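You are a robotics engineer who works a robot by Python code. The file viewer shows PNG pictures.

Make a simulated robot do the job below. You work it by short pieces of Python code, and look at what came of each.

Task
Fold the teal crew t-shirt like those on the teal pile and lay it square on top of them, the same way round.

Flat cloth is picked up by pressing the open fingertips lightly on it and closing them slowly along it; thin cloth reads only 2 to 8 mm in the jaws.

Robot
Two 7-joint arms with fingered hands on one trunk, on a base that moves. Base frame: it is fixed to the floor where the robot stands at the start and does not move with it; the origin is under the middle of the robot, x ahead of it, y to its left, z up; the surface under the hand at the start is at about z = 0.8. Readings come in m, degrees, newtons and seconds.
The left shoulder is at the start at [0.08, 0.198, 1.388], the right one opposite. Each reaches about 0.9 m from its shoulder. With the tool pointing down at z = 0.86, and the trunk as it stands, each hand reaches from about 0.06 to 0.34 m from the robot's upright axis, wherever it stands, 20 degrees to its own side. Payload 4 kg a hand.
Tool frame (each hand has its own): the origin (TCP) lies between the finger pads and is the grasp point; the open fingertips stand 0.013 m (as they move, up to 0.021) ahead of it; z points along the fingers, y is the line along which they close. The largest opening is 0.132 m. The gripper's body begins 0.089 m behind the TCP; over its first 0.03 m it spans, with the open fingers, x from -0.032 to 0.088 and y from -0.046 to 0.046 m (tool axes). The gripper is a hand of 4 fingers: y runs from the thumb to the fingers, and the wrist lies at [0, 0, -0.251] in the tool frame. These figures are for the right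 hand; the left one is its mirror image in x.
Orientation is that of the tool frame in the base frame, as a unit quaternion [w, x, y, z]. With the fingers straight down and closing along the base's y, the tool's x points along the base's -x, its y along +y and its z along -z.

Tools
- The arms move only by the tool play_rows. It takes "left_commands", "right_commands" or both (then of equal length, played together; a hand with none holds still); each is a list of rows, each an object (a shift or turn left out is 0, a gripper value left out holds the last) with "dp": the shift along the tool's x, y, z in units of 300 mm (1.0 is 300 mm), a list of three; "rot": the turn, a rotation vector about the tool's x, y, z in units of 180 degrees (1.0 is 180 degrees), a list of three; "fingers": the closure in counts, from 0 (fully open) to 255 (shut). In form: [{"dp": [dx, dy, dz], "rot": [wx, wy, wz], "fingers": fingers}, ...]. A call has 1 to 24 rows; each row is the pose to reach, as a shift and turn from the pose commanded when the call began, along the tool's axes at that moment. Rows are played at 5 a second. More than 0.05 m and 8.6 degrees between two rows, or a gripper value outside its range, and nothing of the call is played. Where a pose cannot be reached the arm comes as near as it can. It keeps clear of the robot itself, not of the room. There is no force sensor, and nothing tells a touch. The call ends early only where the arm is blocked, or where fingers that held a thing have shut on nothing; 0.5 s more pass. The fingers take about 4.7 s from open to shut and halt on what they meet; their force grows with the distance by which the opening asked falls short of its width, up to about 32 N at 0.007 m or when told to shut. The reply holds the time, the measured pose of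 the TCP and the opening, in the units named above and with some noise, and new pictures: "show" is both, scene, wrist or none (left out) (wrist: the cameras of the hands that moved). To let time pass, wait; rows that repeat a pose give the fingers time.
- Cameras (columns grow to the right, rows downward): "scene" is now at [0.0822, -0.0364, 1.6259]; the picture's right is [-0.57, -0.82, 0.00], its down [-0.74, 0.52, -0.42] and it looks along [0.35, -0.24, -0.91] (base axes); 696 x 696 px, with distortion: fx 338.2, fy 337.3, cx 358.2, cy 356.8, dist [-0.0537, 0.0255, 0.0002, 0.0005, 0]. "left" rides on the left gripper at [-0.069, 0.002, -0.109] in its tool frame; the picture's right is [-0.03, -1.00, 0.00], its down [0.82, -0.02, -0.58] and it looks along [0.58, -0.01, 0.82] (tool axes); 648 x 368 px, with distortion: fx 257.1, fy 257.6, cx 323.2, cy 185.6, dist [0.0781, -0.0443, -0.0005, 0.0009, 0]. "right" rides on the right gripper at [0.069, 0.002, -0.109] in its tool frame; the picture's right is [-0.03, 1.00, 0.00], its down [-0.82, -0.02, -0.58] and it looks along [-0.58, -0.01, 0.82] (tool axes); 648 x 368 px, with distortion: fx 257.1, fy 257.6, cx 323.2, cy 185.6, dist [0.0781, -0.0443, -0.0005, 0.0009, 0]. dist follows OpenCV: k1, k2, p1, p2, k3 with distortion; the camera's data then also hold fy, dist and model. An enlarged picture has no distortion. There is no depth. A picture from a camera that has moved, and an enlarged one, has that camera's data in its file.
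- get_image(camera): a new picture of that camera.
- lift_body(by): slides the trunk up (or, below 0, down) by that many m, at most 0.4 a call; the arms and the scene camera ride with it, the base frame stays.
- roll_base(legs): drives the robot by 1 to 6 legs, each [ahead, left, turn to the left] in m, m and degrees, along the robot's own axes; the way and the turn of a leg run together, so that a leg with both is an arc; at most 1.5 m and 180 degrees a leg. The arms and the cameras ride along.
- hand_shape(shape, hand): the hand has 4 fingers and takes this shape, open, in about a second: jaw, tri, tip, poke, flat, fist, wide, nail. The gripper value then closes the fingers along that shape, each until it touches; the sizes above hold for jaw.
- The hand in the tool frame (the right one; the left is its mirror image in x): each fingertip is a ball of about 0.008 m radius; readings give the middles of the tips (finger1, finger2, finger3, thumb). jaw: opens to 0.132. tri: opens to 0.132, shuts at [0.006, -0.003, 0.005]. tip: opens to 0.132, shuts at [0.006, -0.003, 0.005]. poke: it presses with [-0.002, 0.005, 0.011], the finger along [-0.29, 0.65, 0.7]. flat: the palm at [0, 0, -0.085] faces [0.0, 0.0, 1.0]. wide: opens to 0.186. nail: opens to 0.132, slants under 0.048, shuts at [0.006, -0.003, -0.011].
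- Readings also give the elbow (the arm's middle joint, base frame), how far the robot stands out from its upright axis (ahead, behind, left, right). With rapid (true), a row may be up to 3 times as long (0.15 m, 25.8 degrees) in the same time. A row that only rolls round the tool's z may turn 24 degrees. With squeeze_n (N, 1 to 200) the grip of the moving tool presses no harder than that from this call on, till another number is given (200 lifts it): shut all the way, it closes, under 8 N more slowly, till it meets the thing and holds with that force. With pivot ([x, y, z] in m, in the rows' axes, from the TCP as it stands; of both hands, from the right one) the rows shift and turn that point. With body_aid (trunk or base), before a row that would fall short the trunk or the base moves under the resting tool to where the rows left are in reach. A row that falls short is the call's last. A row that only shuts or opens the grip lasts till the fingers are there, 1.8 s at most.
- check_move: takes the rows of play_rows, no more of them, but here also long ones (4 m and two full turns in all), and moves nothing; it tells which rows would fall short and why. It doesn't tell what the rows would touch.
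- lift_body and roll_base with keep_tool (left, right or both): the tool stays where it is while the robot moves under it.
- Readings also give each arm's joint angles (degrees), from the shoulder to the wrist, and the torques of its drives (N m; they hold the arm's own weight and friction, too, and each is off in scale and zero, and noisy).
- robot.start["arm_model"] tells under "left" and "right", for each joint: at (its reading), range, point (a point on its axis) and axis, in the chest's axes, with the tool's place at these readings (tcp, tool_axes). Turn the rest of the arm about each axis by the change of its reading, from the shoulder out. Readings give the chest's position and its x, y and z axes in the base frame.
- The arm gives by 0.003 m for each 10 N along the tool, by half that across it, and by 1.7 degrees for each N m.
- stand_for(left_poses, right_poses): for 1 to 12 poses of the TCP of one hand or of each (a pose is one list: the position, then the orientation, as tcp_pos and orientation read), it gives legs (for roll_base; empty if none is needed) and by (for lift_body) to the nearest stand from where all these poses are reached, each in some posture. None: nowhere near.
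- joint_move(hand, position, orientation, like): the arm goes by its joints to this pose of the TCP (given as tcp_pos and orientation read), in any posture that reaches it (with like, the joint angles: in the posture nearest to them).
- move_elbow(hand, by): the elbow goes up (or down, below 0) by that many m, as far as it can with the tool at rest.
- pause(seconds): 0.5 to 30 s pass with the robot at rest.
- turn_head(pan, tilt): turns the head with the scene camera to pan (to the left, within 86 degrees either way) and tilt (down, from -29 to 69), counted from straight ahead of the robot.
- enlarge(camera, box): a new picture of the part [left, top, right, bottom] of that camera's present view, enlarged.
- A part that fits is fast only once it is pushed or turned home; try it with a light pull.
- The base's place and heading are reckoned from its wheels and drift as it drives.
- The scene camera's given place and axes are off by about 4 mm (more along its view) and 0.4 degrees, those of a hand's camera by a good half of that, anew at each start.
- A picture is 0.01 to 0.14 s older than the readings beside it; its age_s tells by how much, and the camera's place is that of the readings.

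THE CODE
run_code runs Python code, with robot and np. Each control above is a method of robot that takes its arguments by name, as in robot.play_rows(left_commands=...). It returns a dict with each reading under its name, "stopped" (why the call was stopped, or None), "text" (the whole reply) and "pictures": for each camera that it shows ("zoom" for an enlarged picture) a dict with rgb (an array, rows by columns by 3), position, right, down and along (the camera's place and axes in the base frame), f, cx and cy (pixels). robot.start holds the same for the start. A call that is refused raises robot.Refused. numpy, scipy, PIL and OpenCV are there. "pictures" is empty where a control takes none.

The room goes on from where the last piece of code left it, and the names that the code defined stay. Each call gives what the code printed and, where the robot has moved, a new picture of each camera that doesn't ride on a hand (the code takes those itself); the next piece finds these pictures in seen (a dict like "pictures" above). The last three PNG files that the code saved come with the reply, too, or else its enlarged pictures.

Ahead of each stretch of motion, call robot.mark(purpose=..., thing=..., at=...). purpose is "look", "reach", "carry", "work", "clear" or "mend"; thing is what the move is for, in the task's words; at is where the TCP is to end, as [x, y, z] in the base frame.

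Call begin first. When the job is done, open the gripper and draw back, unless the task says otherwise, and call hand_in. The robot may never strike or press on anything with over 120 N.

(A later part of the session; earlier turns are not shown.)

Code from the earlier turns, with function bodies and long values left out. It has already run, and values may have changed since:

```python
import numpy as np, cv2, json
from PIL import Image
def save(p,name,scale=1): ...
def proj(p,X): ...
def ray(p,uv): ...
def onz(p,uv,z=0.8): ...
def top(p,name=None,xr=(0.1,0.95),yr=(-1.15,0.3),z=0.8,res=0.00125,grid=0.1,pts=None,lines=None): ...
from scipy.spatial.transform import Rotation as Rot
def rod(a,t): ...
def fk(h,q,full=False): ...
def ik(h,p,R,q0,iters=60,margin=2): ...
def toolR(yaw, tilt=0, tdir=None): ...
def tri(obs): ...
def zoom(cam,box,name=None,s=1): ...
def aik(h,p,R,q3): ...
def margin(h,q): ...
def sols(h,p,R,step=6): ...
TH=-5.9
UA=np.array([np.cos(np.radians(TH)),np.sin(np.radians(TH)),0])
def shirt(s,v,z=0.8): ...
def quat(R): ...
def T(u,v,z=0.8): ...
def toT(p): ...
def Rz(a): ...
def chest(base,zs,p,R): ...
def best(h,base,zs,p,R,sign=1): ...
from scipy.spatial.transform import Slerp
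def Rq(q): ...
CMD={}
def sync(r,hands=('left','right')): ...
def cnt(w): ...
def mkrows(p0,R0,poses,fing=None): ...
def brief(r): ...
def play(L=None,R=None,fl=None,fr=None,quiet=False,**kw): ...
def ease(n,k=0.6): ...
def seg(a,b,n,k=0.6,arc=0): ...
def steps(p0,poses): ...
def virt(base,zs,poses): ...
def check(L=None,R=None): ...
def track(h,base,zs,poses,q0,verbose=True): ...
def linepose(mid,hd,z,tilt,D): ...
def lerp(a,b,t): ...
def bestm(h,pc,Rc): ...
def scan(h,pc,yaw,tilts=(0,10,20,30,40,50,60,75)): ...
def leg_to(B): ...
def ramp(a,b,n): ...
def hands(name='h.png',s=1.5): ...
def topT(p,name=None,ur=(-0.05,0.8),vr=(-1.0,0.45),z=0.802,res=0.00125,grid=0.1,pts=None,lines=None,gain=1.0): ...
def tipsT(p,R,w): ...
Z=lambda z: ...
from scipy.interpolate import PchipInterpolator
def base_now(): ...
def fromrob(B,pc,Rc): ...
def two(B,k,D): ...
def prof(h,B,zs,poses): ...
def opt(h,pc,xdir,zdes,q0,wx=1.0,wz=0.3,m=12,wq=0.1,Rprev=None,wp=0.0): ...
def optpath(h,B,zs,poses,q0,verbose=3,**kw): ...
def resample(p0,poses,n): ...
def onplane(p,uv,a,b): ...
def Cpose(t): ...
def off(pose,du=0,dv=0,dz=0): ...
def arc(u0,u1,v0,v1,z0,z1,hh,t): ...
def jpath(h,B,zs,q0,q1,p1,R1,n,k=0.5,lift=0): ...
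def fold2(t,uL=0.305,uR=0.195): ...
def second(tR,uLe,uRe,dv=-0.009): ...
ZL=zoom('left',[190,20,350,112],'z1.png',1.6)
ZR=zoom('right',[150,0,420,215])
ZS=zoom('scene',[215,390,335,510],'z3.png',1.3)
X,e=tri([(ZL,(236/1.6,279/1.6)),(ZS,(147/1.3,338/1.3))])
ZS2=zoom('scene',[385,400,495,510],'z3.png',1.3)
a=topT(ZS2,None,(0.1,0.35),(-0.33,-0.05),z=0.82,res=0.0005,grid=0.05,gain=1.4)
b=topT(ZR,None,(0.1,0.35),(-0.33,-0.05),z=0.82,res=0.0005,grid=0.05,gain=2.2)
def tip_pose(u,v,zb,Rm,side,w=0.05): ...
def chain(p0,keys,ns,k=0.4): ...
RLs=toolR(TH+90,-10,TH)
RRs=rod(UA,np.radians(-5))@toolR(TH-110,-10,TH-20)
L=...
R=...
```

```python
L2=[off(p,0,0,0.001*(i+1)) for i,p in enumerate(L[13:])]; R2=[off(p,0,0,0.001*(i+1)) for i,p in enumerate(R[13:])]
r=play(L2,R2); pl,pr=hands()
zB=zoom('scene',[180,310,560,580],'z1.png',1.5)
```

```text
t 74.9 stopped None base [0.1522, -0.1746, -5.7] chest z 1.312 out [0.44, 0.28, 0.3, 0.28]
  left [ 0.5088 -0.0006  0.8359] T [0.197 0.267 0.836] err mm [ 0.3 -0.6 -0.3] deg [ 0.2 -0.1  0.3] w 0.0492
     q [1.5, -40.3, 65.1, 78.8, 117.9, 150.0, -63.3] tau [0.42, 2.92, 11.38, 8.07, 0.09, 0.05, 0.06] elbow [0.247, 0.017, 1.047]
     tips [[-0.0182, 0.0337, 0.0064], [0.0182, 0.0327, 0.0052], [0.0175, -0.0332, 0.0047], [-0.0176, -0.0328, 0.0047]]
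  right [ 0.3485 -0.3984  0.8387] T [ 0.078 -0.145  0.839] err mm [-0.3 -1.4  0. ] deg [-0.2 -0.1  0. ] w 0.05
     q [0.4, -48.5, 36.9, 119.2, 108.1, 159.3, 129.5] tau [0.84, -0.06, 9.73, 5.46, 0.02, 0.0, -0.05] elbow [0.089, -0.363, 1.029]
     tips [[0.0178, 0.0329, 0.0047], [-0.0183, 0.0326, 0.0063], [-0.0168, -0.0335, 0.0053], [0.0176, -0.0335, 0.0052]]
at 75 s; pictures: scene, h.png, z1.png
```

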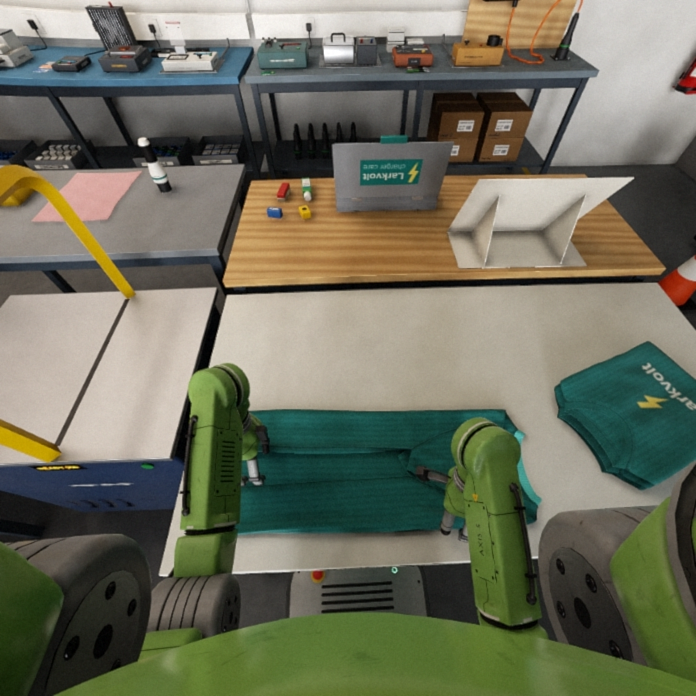

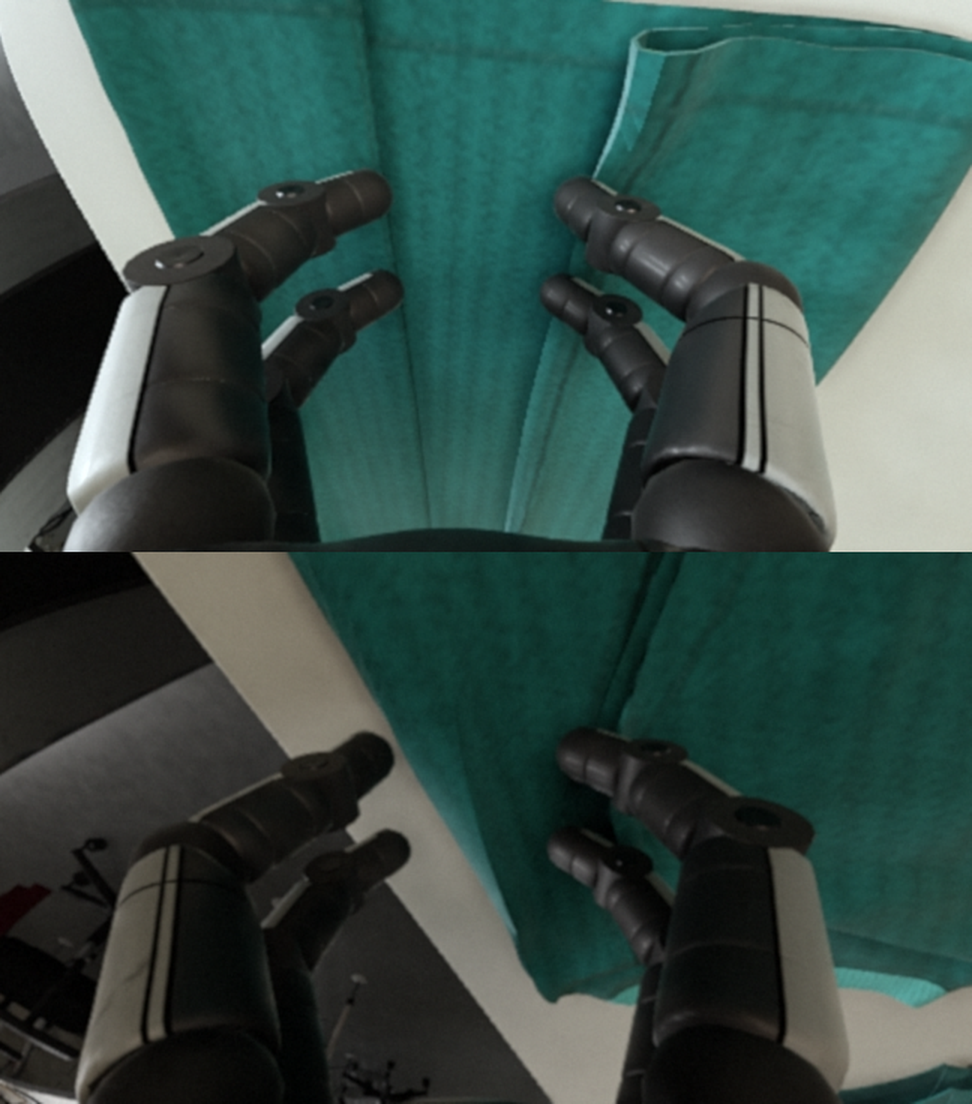

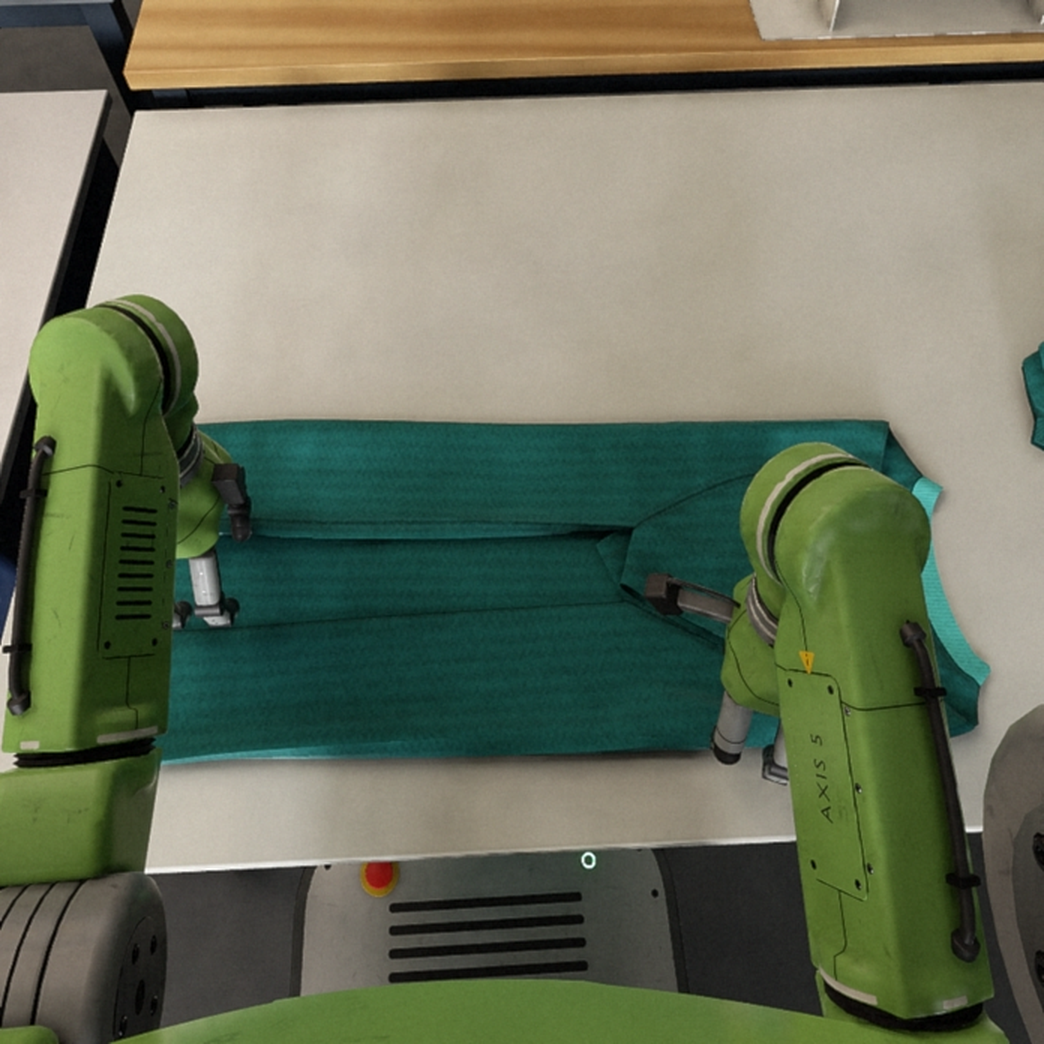

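```python
def chk(L=None,R=None):
    a={}
    if L is not None: a['left_commands']=mkrows(*CMD['left'],L)
    if R is not None: a['right_commands']=mkrows(*CMD['right'],R)
    return ' | '.join(l for l in robot.check_move(**a)['text'].split('\n') if 'fingertips' not in l)
def stand(u,v,th): b=T(u,v); return (b[0],b[1],TH+th)
def hp(u,v,z,yaw,tilt=0):  # tilt>0: fingers point to the table's left
    return (T(u,v,z),toolR(TH+yaw,tilt,TH+90+(yaw if abs(yaw)<90 else yaw-180)))
B,zs=base_now()
for (u,v,th,tn) in [(-0.15,0.11,0,0),(-0.15,0.11,0,25),(-0.15,0.11,0,40),(-0.24,0.35,0,0),(-0.24,0.42,0,0),(-0.24,0.48,0,0)]:
    Bv=stand(u,v,th)
    Lk=[hp(0.285,0.305,0.90,135,0),hp(0.285,0.305,0.815,180,0)]; Lk[0]=(Lk[0][0],toolR(TH+135))
    Rk=[hp(0.105,0.105,0.88,-30,0),hp(0.105,0.305,0.815,0,tn)]
    print('left far',u,v,th,tn,chk(virt(Bv,1.30,Lk),virt(Bv,1.30,Rk))[:330])
for (u,v,th) in [(-0.143,0.062,0),(-0.15,0.12,0),(-0.15,0.2,0)]:
    Bv=stand(u,v,th)
    Lk=[(T(0.105,0.305,0.88),toolR(TH+135)),hp(0.105,0.305,0.815,180,0)]
    Rk=[hp(0.25,0.105,0.88,-30,0),hp(0.285,0.305,0.815,0,0)]
    print('right far',u,v,th,chk(virt(Bv,1.30,Lk),virt(Bv,1.30,Rk))[:330])
```

```text
left far -0.15 0.11 0 0 right hand would fall short: row 2 (row 2: the arm would meet the other arm; short by 0.074 m and 11.0 degrees; no clear posture reaches the last pose from here; it does with the base 0.0 m ahead and 0.1 to the left; it does with the tool turned by [23.0, 19.0, 0.0] degrees about the base axes; with body_aid the robot looks for 
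left far -0.15 0.11 0 25 every row is in reach
left far -0.15 0.11 0 40 right hand would fall short: row 2 (row 2: joint 5 at its end (1 is at the shoulder); short by 0.049 m and 11.0 degrees; another posture of the arm reaches the last pose; with body_aid the robot looks for a place from which the rows are in reach)
left far -0.24 0.35 0 0 right hand would fall short: row 1 (row 1: the arm would meet the robot's body; short by 0.048 m and 27.0 degrees; another posture of the arm reaches the last pose; with body_aid the robot looks for a place from which the rows are in reach)
left far -0.24 0.42 0 0 right hand would fall short: row 1, 2 (row 1: the arm would meet the robot's body; short by 0.139 m and 64.0 degrees; another posture of the arm reaches the last pose; with body_aid the robot looks for a place from which the rows are in reach)
left far -0.24 0.48 0 0 right hand would fall short: row 1, 2 (row 1: the arm would meet the robot's body; short by 0.202 m and 75.0 degrees; another posture of the arm reaches the last pose; with body_aid the robot looks for a place from which the rows are in reach)
right far -0.143 0.062 0 left hand would fall short: row 1, 2 (row 1: the arm would meet the robot's body; short by 0.067 m and 28.0 degrees; no clear posture reaches the last pose from here; it does with the base 0.071 m ahead and 0.071 to the left; it does with the tool turned by [15.0, -1.0, 0.0] degrees about the base axes; with body_aid the robot l
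right far -0.15 0.12 0 every row is in reach
right far -0.15 0.2 0 every row is in reach
at 75 s; pictures: scene
```

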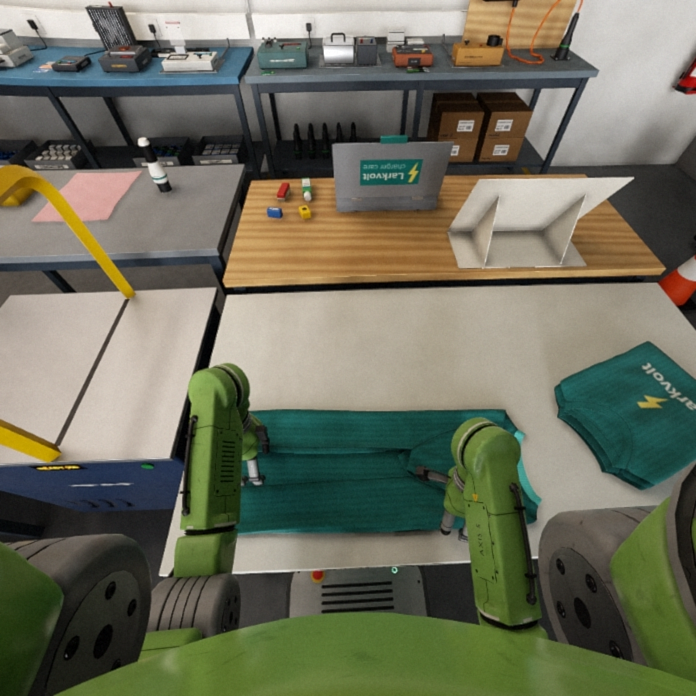

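```python
S1=stand(-0.155,0.125,0); S2=stand(-0.175,-0.17,0)
def yawpath(h,goal,y0,y1,n,hump):
    p0,R0=CMD[h]; o=[]
    E=Slerp([0,1],Rot.from_matrix([R0@toolR(y0).T,goal[1]@toolR(y1).T]))
    for i,t in enumerate(ease(n,0.45)):
        s=(i+1)/n; th=max(0,(s-0.12)/0.88); th=3*th*th-2*th**3
        p=p0+(goal[0]-p0)*th; p[2]=p0[2]+(goal[0][2]-p0[2])*min(1,s*4)+hump*np.sin(np.pi*s)
        o.append((p,E(min(t,1)).as_matrix()@toolR(y0+(y1-y0)*t)))
    return o
gL,gR=virt(S1,zs,[hp(0.105,0.305,0.865,180),hp(0.285,0.302,0.865,0)])
n=18
L=yawpath('left',gL,TH+90,TH+180,n,0.005); R=yawpath('right',gR,TH-110,TH,n,0.015)
print(steps(CMD['left'],L),steps(CMD['right'],R),chk(L,R))
i0=[2,5,8,11,14,17]
for tn,tf in [(-10,20),(0,25),(-5,30)]:
    La=virt(S1,zs,[hp(0.105,0.305,0.815,180),hp(0.103,0.25,0.86,180),hp(0.10,0.19,0.89,180,tn*0.4)])+virt(S1,zs+0.11,[hp(0.10,0.13,1.02,180,tn*0.7)])+virt(S2,zs+0.11,[hp(0.09,-0.21,0.97,180,tn),hp(0.085,-0.25,0.9,180,tn),hp(0.083,-0.275,0.84,180,tn),hp(0.083,-0.31,0.84,180,tn)])
    Ra=virt(S1,zs,[hp(0.285,0.305,0.815,0),hp(0.283,0.25,0.86,0,tf*0.2),hp(0.28,0.19,0.89,0,tf*0.5)])+virt(S1,zs+0.11,[hp(0.28,0.13,1.02,0,tf*0.8)])+virt(S2,zs+0.11,[hp(0.27,-0.21,0.97,0,tf),hp(0.265,-0.25,0.9,0,tf),hp(0.263,-0.275,0.84,0,tf),hp(0.263,-0.31,0.84,0,tf)])
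    print(tn,tf,chk([L[i] for i in i0]+La,[R[i] for i in i0]+Ra))
```

```text
(np.float64(0.0076), np.float64(6.16)) (np.float64(0.0417), np.float64(7.54)) every row is in reach
-10 20 every row is in reach
0 25 right hand would fall short: row 13, 14 (row 13: joint 5 at its end (1 is at the shoulder); short by 0.023 m and 0.0 degrees; another posture of the arm reaches the last pose; with body_aid the robot looks for a place from which the rows are in reach)
-5 30 right hand would fall short: row 12, 13, 14 (row 12: joint 5 at its end (1 is at the shoulder); short by 0.011 m and 0.0 degrees; another posture of the arm reaches the last pose; with body_aid the robot looks for a place from which the rows are in reach)
at 75 s; pictures: scene
```

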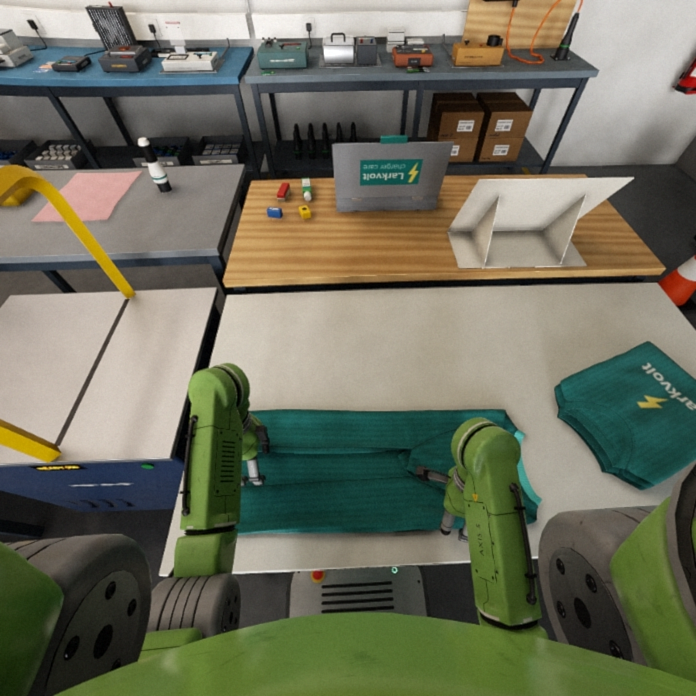

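```python
robot.mark(purpose='reach',thing='teal crew t-shirt: hem corners',at=[float(x) for x in T(0.285,0.302,0.815)])
f=[None]*8+ramp(cnt(0.05),cnt(0.038),3)+[None]*7
r=play(L,R,f,f,quiet=True)
if not r['stopped']:
    r=robot.roll_base(legs=[leg_to(S1)]); sync(r); brief(r)
    pl,pr=hands()
    a=topT(pl,None,(0.0,0.38),(0.17,0.42),z=0.81,res=0.0005,grid=0.05,pts=tipsT(*CMD['left'],0.038))
    b=topT(pr,None,(0.0,0.38),(0.17,0.42),z=0.81,res=0.0005,grid=0.05,pts=tipsT(*CMD['right'],0.038),gain=1.5)
    Image.fromarray(np.hstack([np.array(a),np.array(b)])).save('t1.png')
    zB=zoom('scene',[200,310,620,590])
    topT(zB,'t2.png',ur=(-0.05,0.5),vr=(-0.5,0.45),z=0.812,res=0.0008,grid=0.05,gain=1.15)
```

```text
t 81.2 stopped None base [0.1444, -0.1034, -5.9] chest z 1.312 out [0.49, 0.28, 0.28, 0.29]
  left [0.4233 0.0497 0.8648] T [0.106 0.309 0.865] err mm [0. 0. 0.] deg [0. 0. 0.] w 0.0372
     q [-5.9, -39.0, 26.6, 129.5, 108.8, 160.8, 24.7] tau [0.36, 0.05, 7.63, 7.89, -0.07, 0.15, 0.09] elbow [0.141, 0.107, 1.01]
     tips [[-0.0184, 0.0276, 0.0048], [0.0185, 0.0267, 0.0053], [0.0182, -0.0261, 0.0056], [-0.0174, -0.0265, 0.0057]]
  right [0.6013 0.0285 0.8643] T [0.286 0.306 0.864] err mm [0. 0. 0.] deg [0. 0. 0.] w 0.037
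     q [-46.2, 21.9, 27.7, 55.0, 131.6, 132.0, 87.6] tau [1.26, 14.94, 18.67, 5.88, 0.0, 0.05, -0.09] elbow [0.368, -0.17, 1.075]
     tips [[0.0183, 0.0263, 0.0048], [-0.0177, 0.0261, 0.0047], [-0.0176, -0.0267, 0.005], [0.0173, -0.0272, 0.0054]]
at 81 s; pictures: scene, h.png, t1.png, t2.png
```

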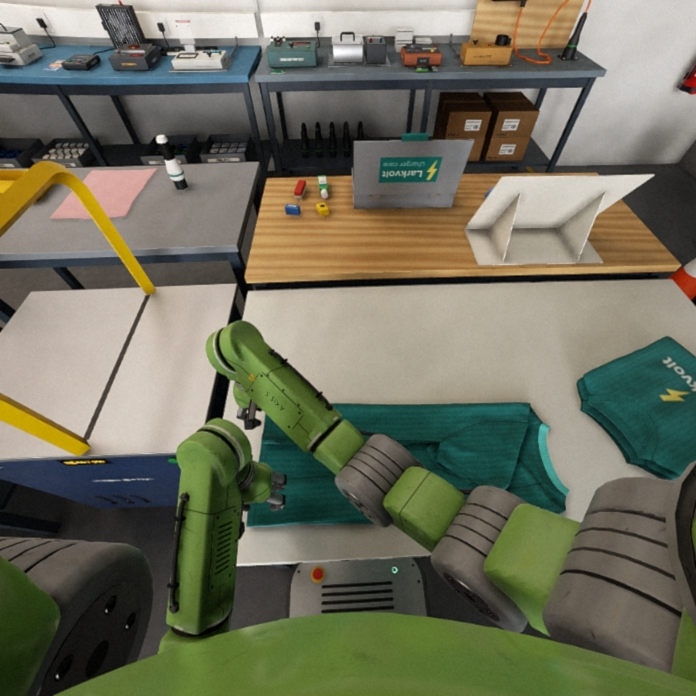

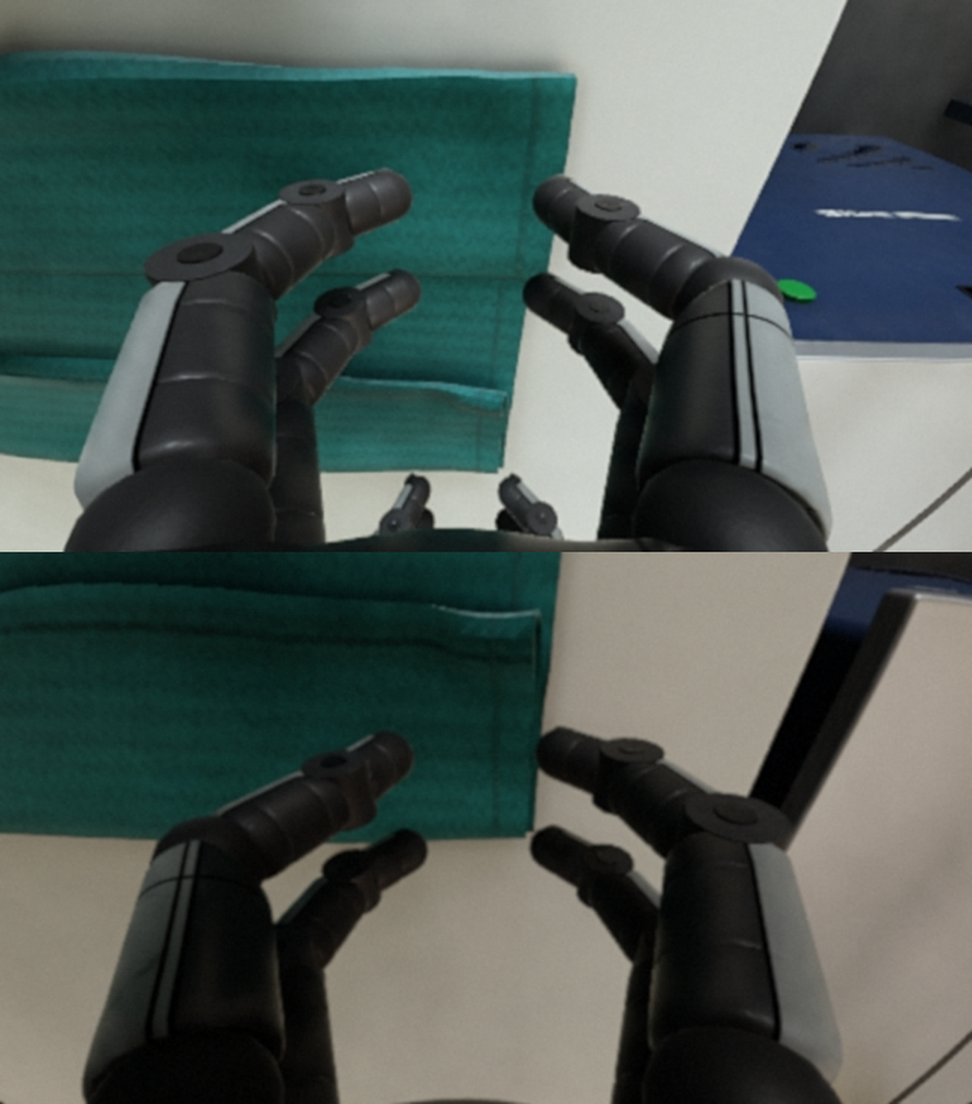

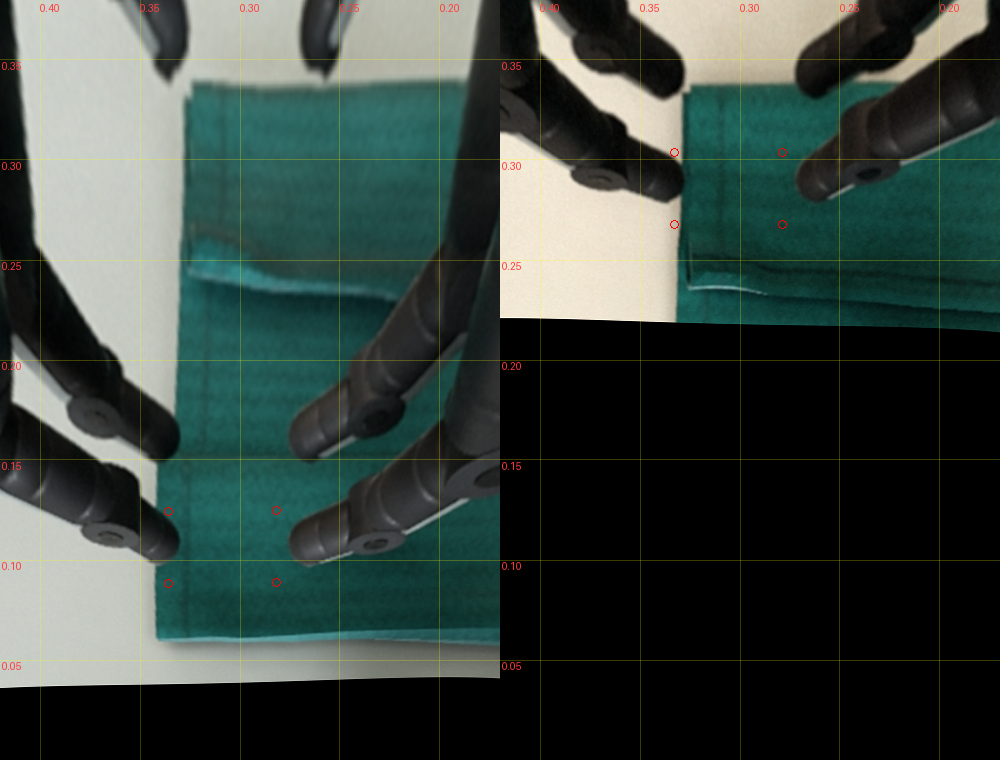

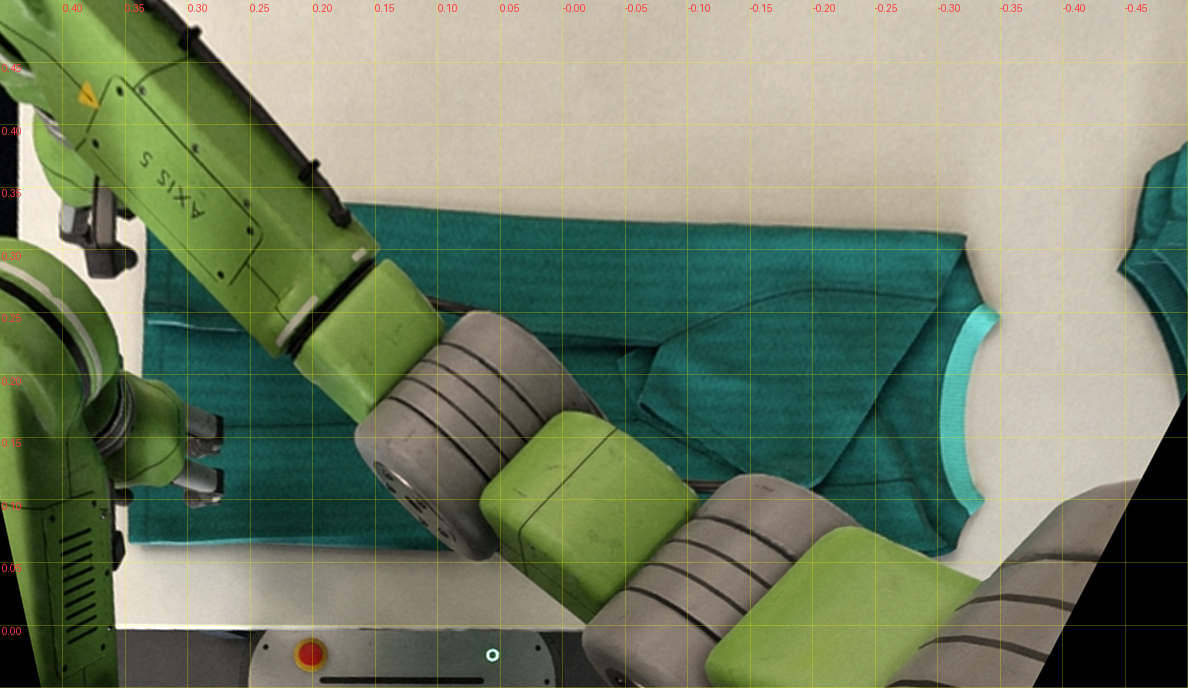

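```python
RL=toolR(TH+178); RR=toolR(TH-2)
gL=T(0.100,0.302,0); gR=T(0.294,0.293,0)
L=seg(CMD['left'],(gL+Z(0.828),RL),4)+[(gL+Z(0.820),RL),(gL+Z(0.8145),RL)]
R=seg(CMD['right'],(gR+Z(0.828),RR),4)+[(gR+Z(0.820),RR),(gR+Z(0.8145),RR)]
print(chk(L,R))
r=play(L,R)
pl,pr=hands('h0.png',1.2)
e=[r[h+'_tcp_pos'][2]-0.8145 for h in ('left','right')]
if not r['stopped'] and all(0.0003<x<0.0035 for x in e):
    robot.mark(purpose='work',thing='teal crew t-shirt: pinch the hem',at=[float(x) for x in gR+Z(0.8145)])
    f=ramp(cnt(0.038),255,8)
    r=play([off(CMD['left'],0,-0.0012*(i+1),0) for i in range(8)],[off(CMD['right'],0,-0.0012*(i+1),0) for i in range(8)],f,f)
    pl,pr=hands()
```

```text
every row is in reach
t 82.9 stopped None base [0.1444, -0.1037, -6.0] chest z 1.3123 out [0.5, 0.28, 0.28, 0.29]
  left [0.4166 0.0414 0.8177] T [0.101 0.3   0.818] err mm [ 0.5 -2.3  3.2] deg [-0.1 -0.3 -0. ] w 0.0378
     q [-8.2, -32.3, 8.4, 133.2, 126.0, 140.0, 42.3] tau [0.54, -1.73, 3.99, 5.61, 0.33, 0.29, 0.03] elbow [0.125, 0.115, 1.002]
     tips [[-0.0178, 0.0259, 0.0038], [0.0174, 0.0256, 0.0047], [0.0176, -0.0276, 0.0057], [-0.0173, -0.0276, 0.0051]]
  right [0.6085 0.0141 0.8183] T [0.294 0.292 0.818] err mm [ 0.3 -0.7  3.8] deg [ 0.2 -0.4 -0.1] w 0.0374
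     q [-44.6, 23.2, 20.6, 54.5, 138.4, 121.1, 95.1] tau [0.58, 11.47, 13.83, 4.09, 0.05, 0.0, -0.06] elbow [0.367, -0.179, 1.062]
     tips [[0.0183, 0.0263, 0.0048], [-0.0177, 0.0261, 0.0047], [-0.0176, -0.0267, 0.005], [0.0173, -0.0272, 0.0054]]
at 83 s; pictures: scene, h0.png
```

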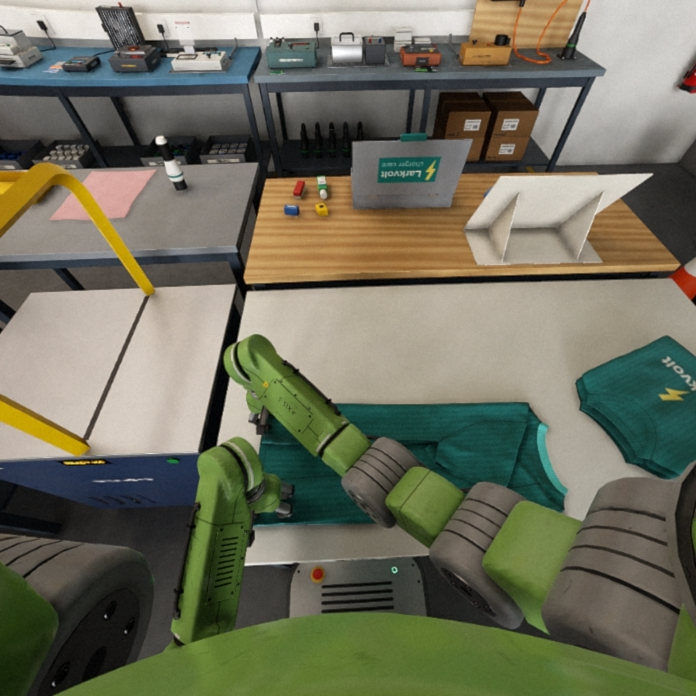

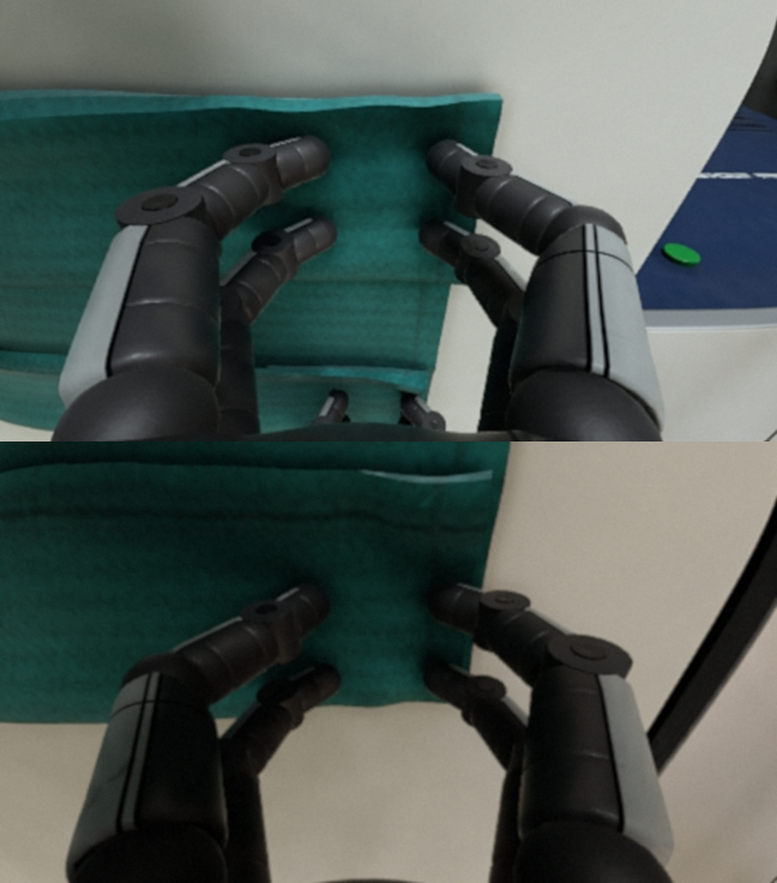

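```python
robot.mark(purpose='work',thing='teal crew t-shirt: pinch the hem',at=[float(x) for x in gR+Z(0.816)])
f=ramp(cnt(0.038),255,8)
r=play([off(CMD['left'],0,-0.001*(i+1),0.0014) for i in range(8)],[off(CMD['right'],0,-0.001*(i+1),0.0018) for i in range(8)],f,f)
pl,pr=hands()
```

```text
t 85.0 stopped None base [0.1445, -0.1037, -6.0] chest z 1.312 out [0.5, 0.28, 0.28, 0.29]
  left [0.4156 0.0347 0.8173] T [0.1   0.293 0.817] err mm [ 0.3 -1.   1.4] deg [-0.1 -0.1 -0. ] w 0.0158
     q [-10.6, -32.2, 8.4, 133.1, 125.6, 140.6, 44.2] tau [0.44, -0.97, 5.15, 7.07, 0.42, 0.29, 0.02] elbow [0.127, 0.12, 1.002]
     tips [[-0.0178, 0.0058, 0.0009], [0.0178, 0.0088, 0.0014], [0.0177, -0.0079, 0.0011], [-0.0181, -0.0095, 0.0009]]
  right [0.6073 0.006  0.8174] T [0.294 0.284 0.817] err mm [-0.1 -0.8  1.1] deg [-0.  -0.2 -0.1] w 0.0158
     q [-44.0, 21.3, 21.8, 55.9, 137.6, 122.4, 93.7] tau [0.68, 12.97, 16.34, 5.1, -0.09, 0.15, -0.07] elbow [0.364, -0.184, 1.058]
     tips [[0.0185, 0.005, 0.0007], [-0.0175, 0.0072, 0.0014], [-0.0181, -0.0082, 0.0016], [0.0191, -0.0092, 0.0022]]
at 85 s; pictures: scene, h.png
```

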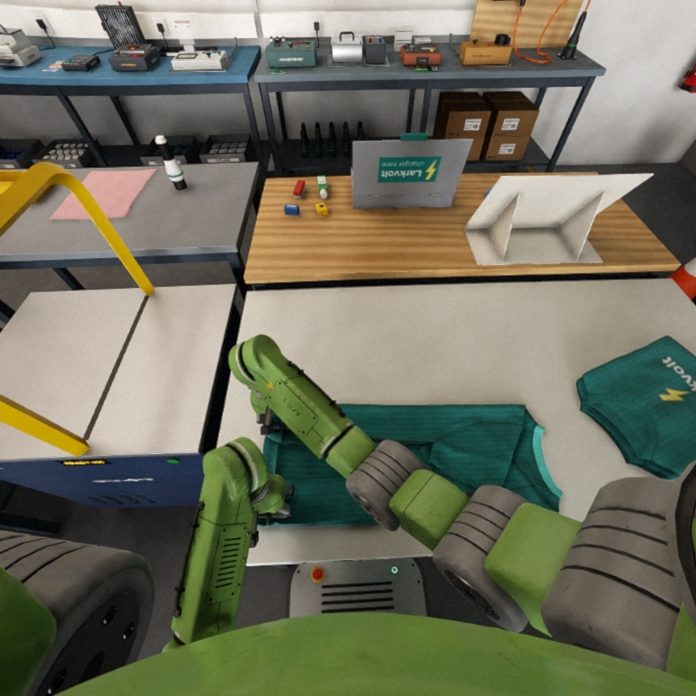

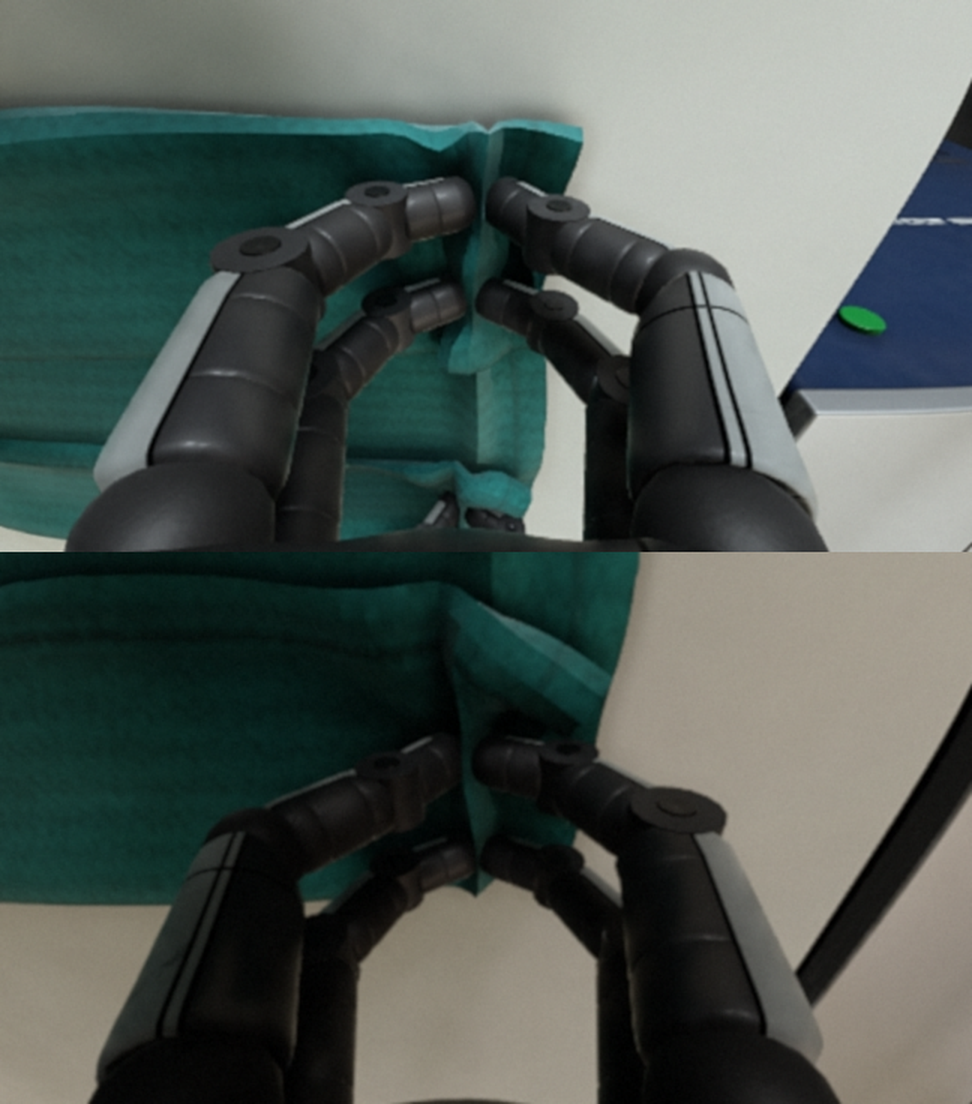

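```python
l0=toT(CMD['left'][0]); r0=toT(CMD['right'][0]); print(l0,r0)
def hold(dv,z,tn,tf,du=0,yaw=-2):
    return hp(l0[0]+du,l0[1]+dv,z,180+yaw,tn),hp(r0[0]+du,r0[1]+dv,z,yaw,tf)
sp=PchipInterpolator([0,0.35,1],np.array([[0,0.816],[-0.018,0.85],[-0.095,0.895]]))
PP=[hold(*sp(t),-3*t,8*t,-0.003*t) for t in ease(8,0.5)]
L=[p[0] for p in PP]; R=[p[1] for p in PP]
print(steps(CMD['left'],L),steps(CMD['right'],R)); c=chk(L,R); print(c)
if c.startswith('every'):
    robot.mark(purpose='work',thing='teal crew t-shirt: fold the hem up to the shoulders',at=[float(x) for x in T(0.27,-0.27,0.84)])
    r=play(L,R); pl,pr=hands()
    zB=zoom('scene',[200,310,620,590],'z1.png',1.5)
    topT(zB,'t2.png',ur=(-0.05,0.5),vr=(-0.5,0.45),z=0.808,res=0.0008,grid=0.05,gain=1.15)
```

```text
[0.1    0.294  0.8159] [0.294  0.285  0.8163]
(np.float64(0.0205), np.float64(0.46)) (np.float64(0.0205), np.float64(1.23))
every row is in reach
t 87.8 stopped None base [0.1445, -0.1037, -6.0] chest z 1.3155 out [0.5, 0.28, 0.35, 0.29]
  left [ 0.4028 -0.0597  0.8947] T [0.097 0.198 0.895] err mm [ 0.2 -1.2 -0.3] deg [ 0.4 -0.  -0. ] w 0.0156
     q [-34.2, -46.6, 48.8, 116.1, 112.7, 159.2, 53.6] tau [0.69, 0.62, 8.55, 8.43, 0.23, 0.09, -0.01] elbow [0.185, 0.136, 1.034]
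     tips [[-0.0178, 0.0058, 0.0009], [0.0178, 0.0088, 0.0014], [0.0177, -0.0079, 0.0011], [-0.0181, -0.0095, 0.0009]]
  right [ 0.5945 -0.0884  0.8948] T [0.291 0.189 0.895] err mm [-0.1 -1.1 -0.2] deg [-0.1 -0.1 -0. ] w 0.0156
     q [-31.8, 1.0, 38.0, 77.5, 128.3, 146.1, 67.9] tau [0.56, 11.25, 17.19, 5.48, 0.15, 0.02, -0.04] elbow [0.328, -0.249, 1.04]
     tips [[0.0185, 0.005, 0.0007], [-0.0175, 0.0072, 0.0014], [-0.0181, -0.0082, 0.0016], [0.0191, -0.0092, 0.0022]]
at 88 s; pictures: scene, h.png, z1.png, t2.png
```

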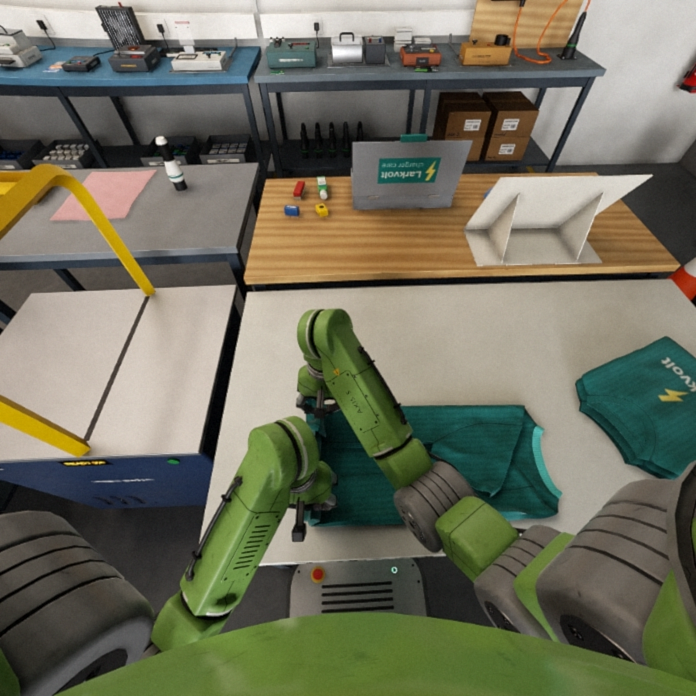

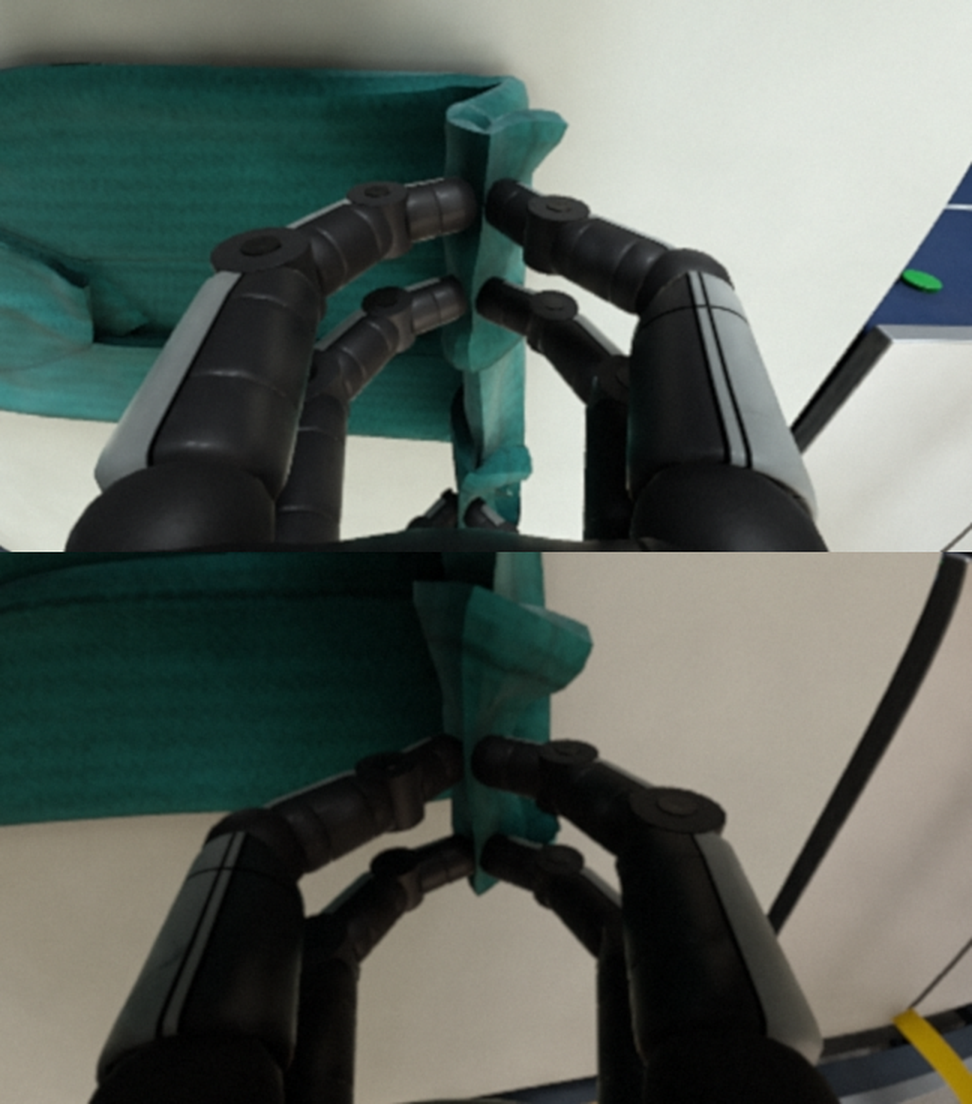

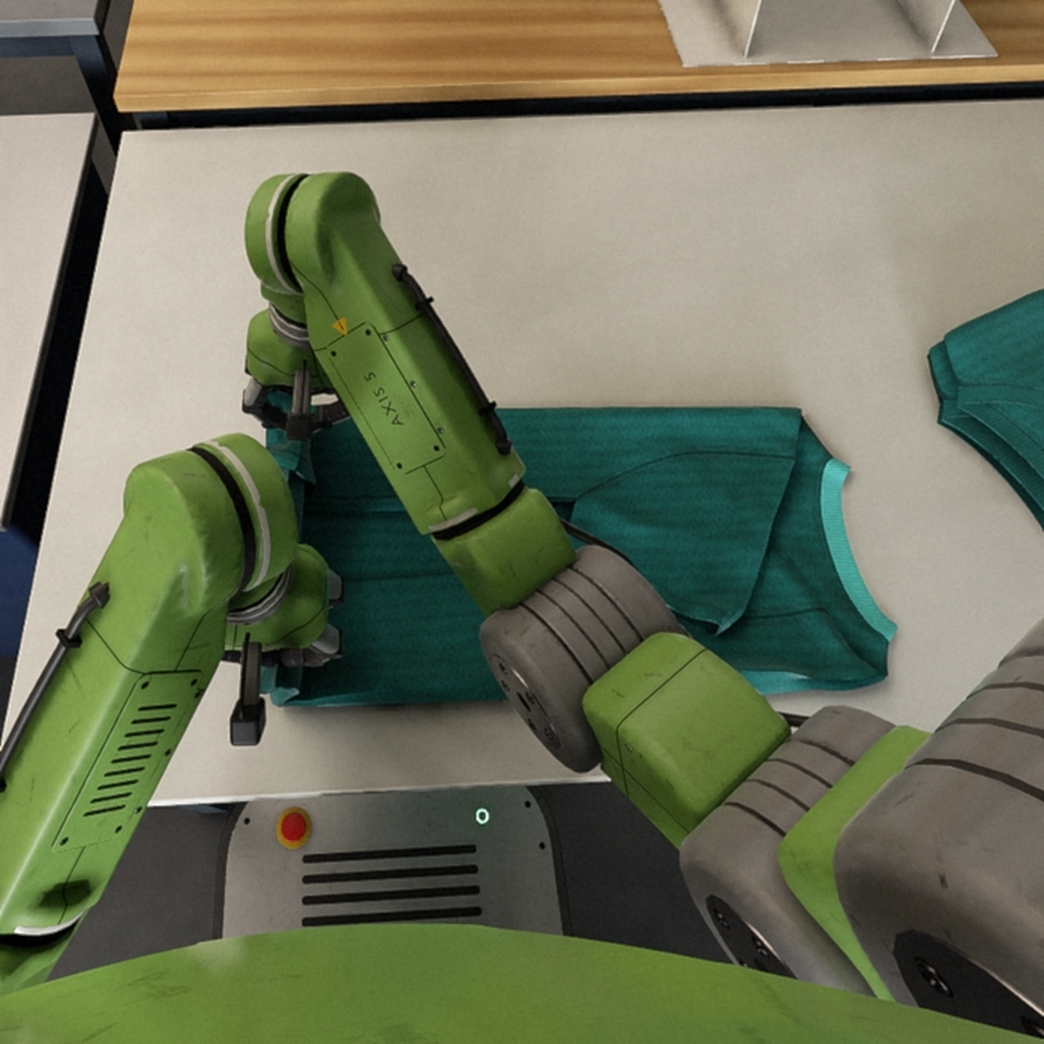

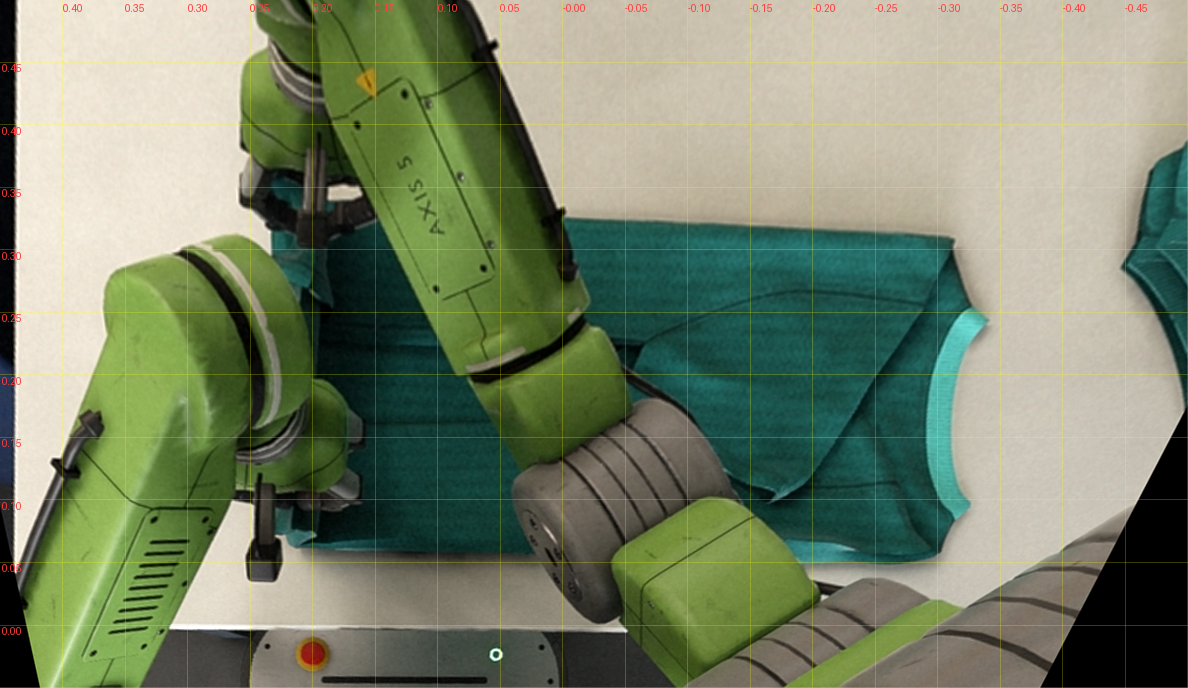

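```python
r=robot.lift_body(by=0.108); sync(r)
S2=stand(-0.168,-0.18,0)
r=robot.roll_base(legs=[leg_to(S2)]); sync(r); brief(r)
pl,pr=hands()
zB=zoom('scene',[130,330,660,620],'z1.png',1.5)
```

```text
t 92.4 stopped None base [0.0966, -0.4097, -5.6] chest z 1.4177 out [0.5, 0.28, 0.35, 0.29]
  left [ 0.357  -0.3641  1.003 ] T [ 0.083 -0.11   1.003] err mm [0. 0. 0.] deg [0. 0. 0.] w 0.0154
     q [-34.2, -48.9, 52.4, 114.6, 112.6, 159.2, 53.6] tau [0.44, 0.06, 9.44, 7.91, 0.01, 0.12, 0.06] elbow [0.138, -0.169, 1.142]
     tips [[-0.0178, 0.0058, 0.0009], [0.0178, 0.0088, 0.0014], [0.0177, -0.0079, 0.0011], [-0.0181, -0.0095, 0.0009]]
  right [ 0.5489 -0.3914  1.003 ] T [ 0.277 -0.117  1.003] err mm [0. 0. 0.] deg [0. 0. 0.] w 0.0156
     q [-31.8, -2.1, 45.4, 72.5, 130.0, 144.2, 69.4] tau [0.64, 11.35, 17.84, 5.68, 0.17, 0.01, -0.04] elbow [0.282, -0.554, 1.152]
     tips [[0.0185, 0.005, 0.0007], [-0.0175, 0.0072, 0.0014], [-0.0181, -0.0082, 0.0016], [0.0191, -0.0092, 0.0022]]
at 92 s; pictures: scene, h.png, z1.png
```

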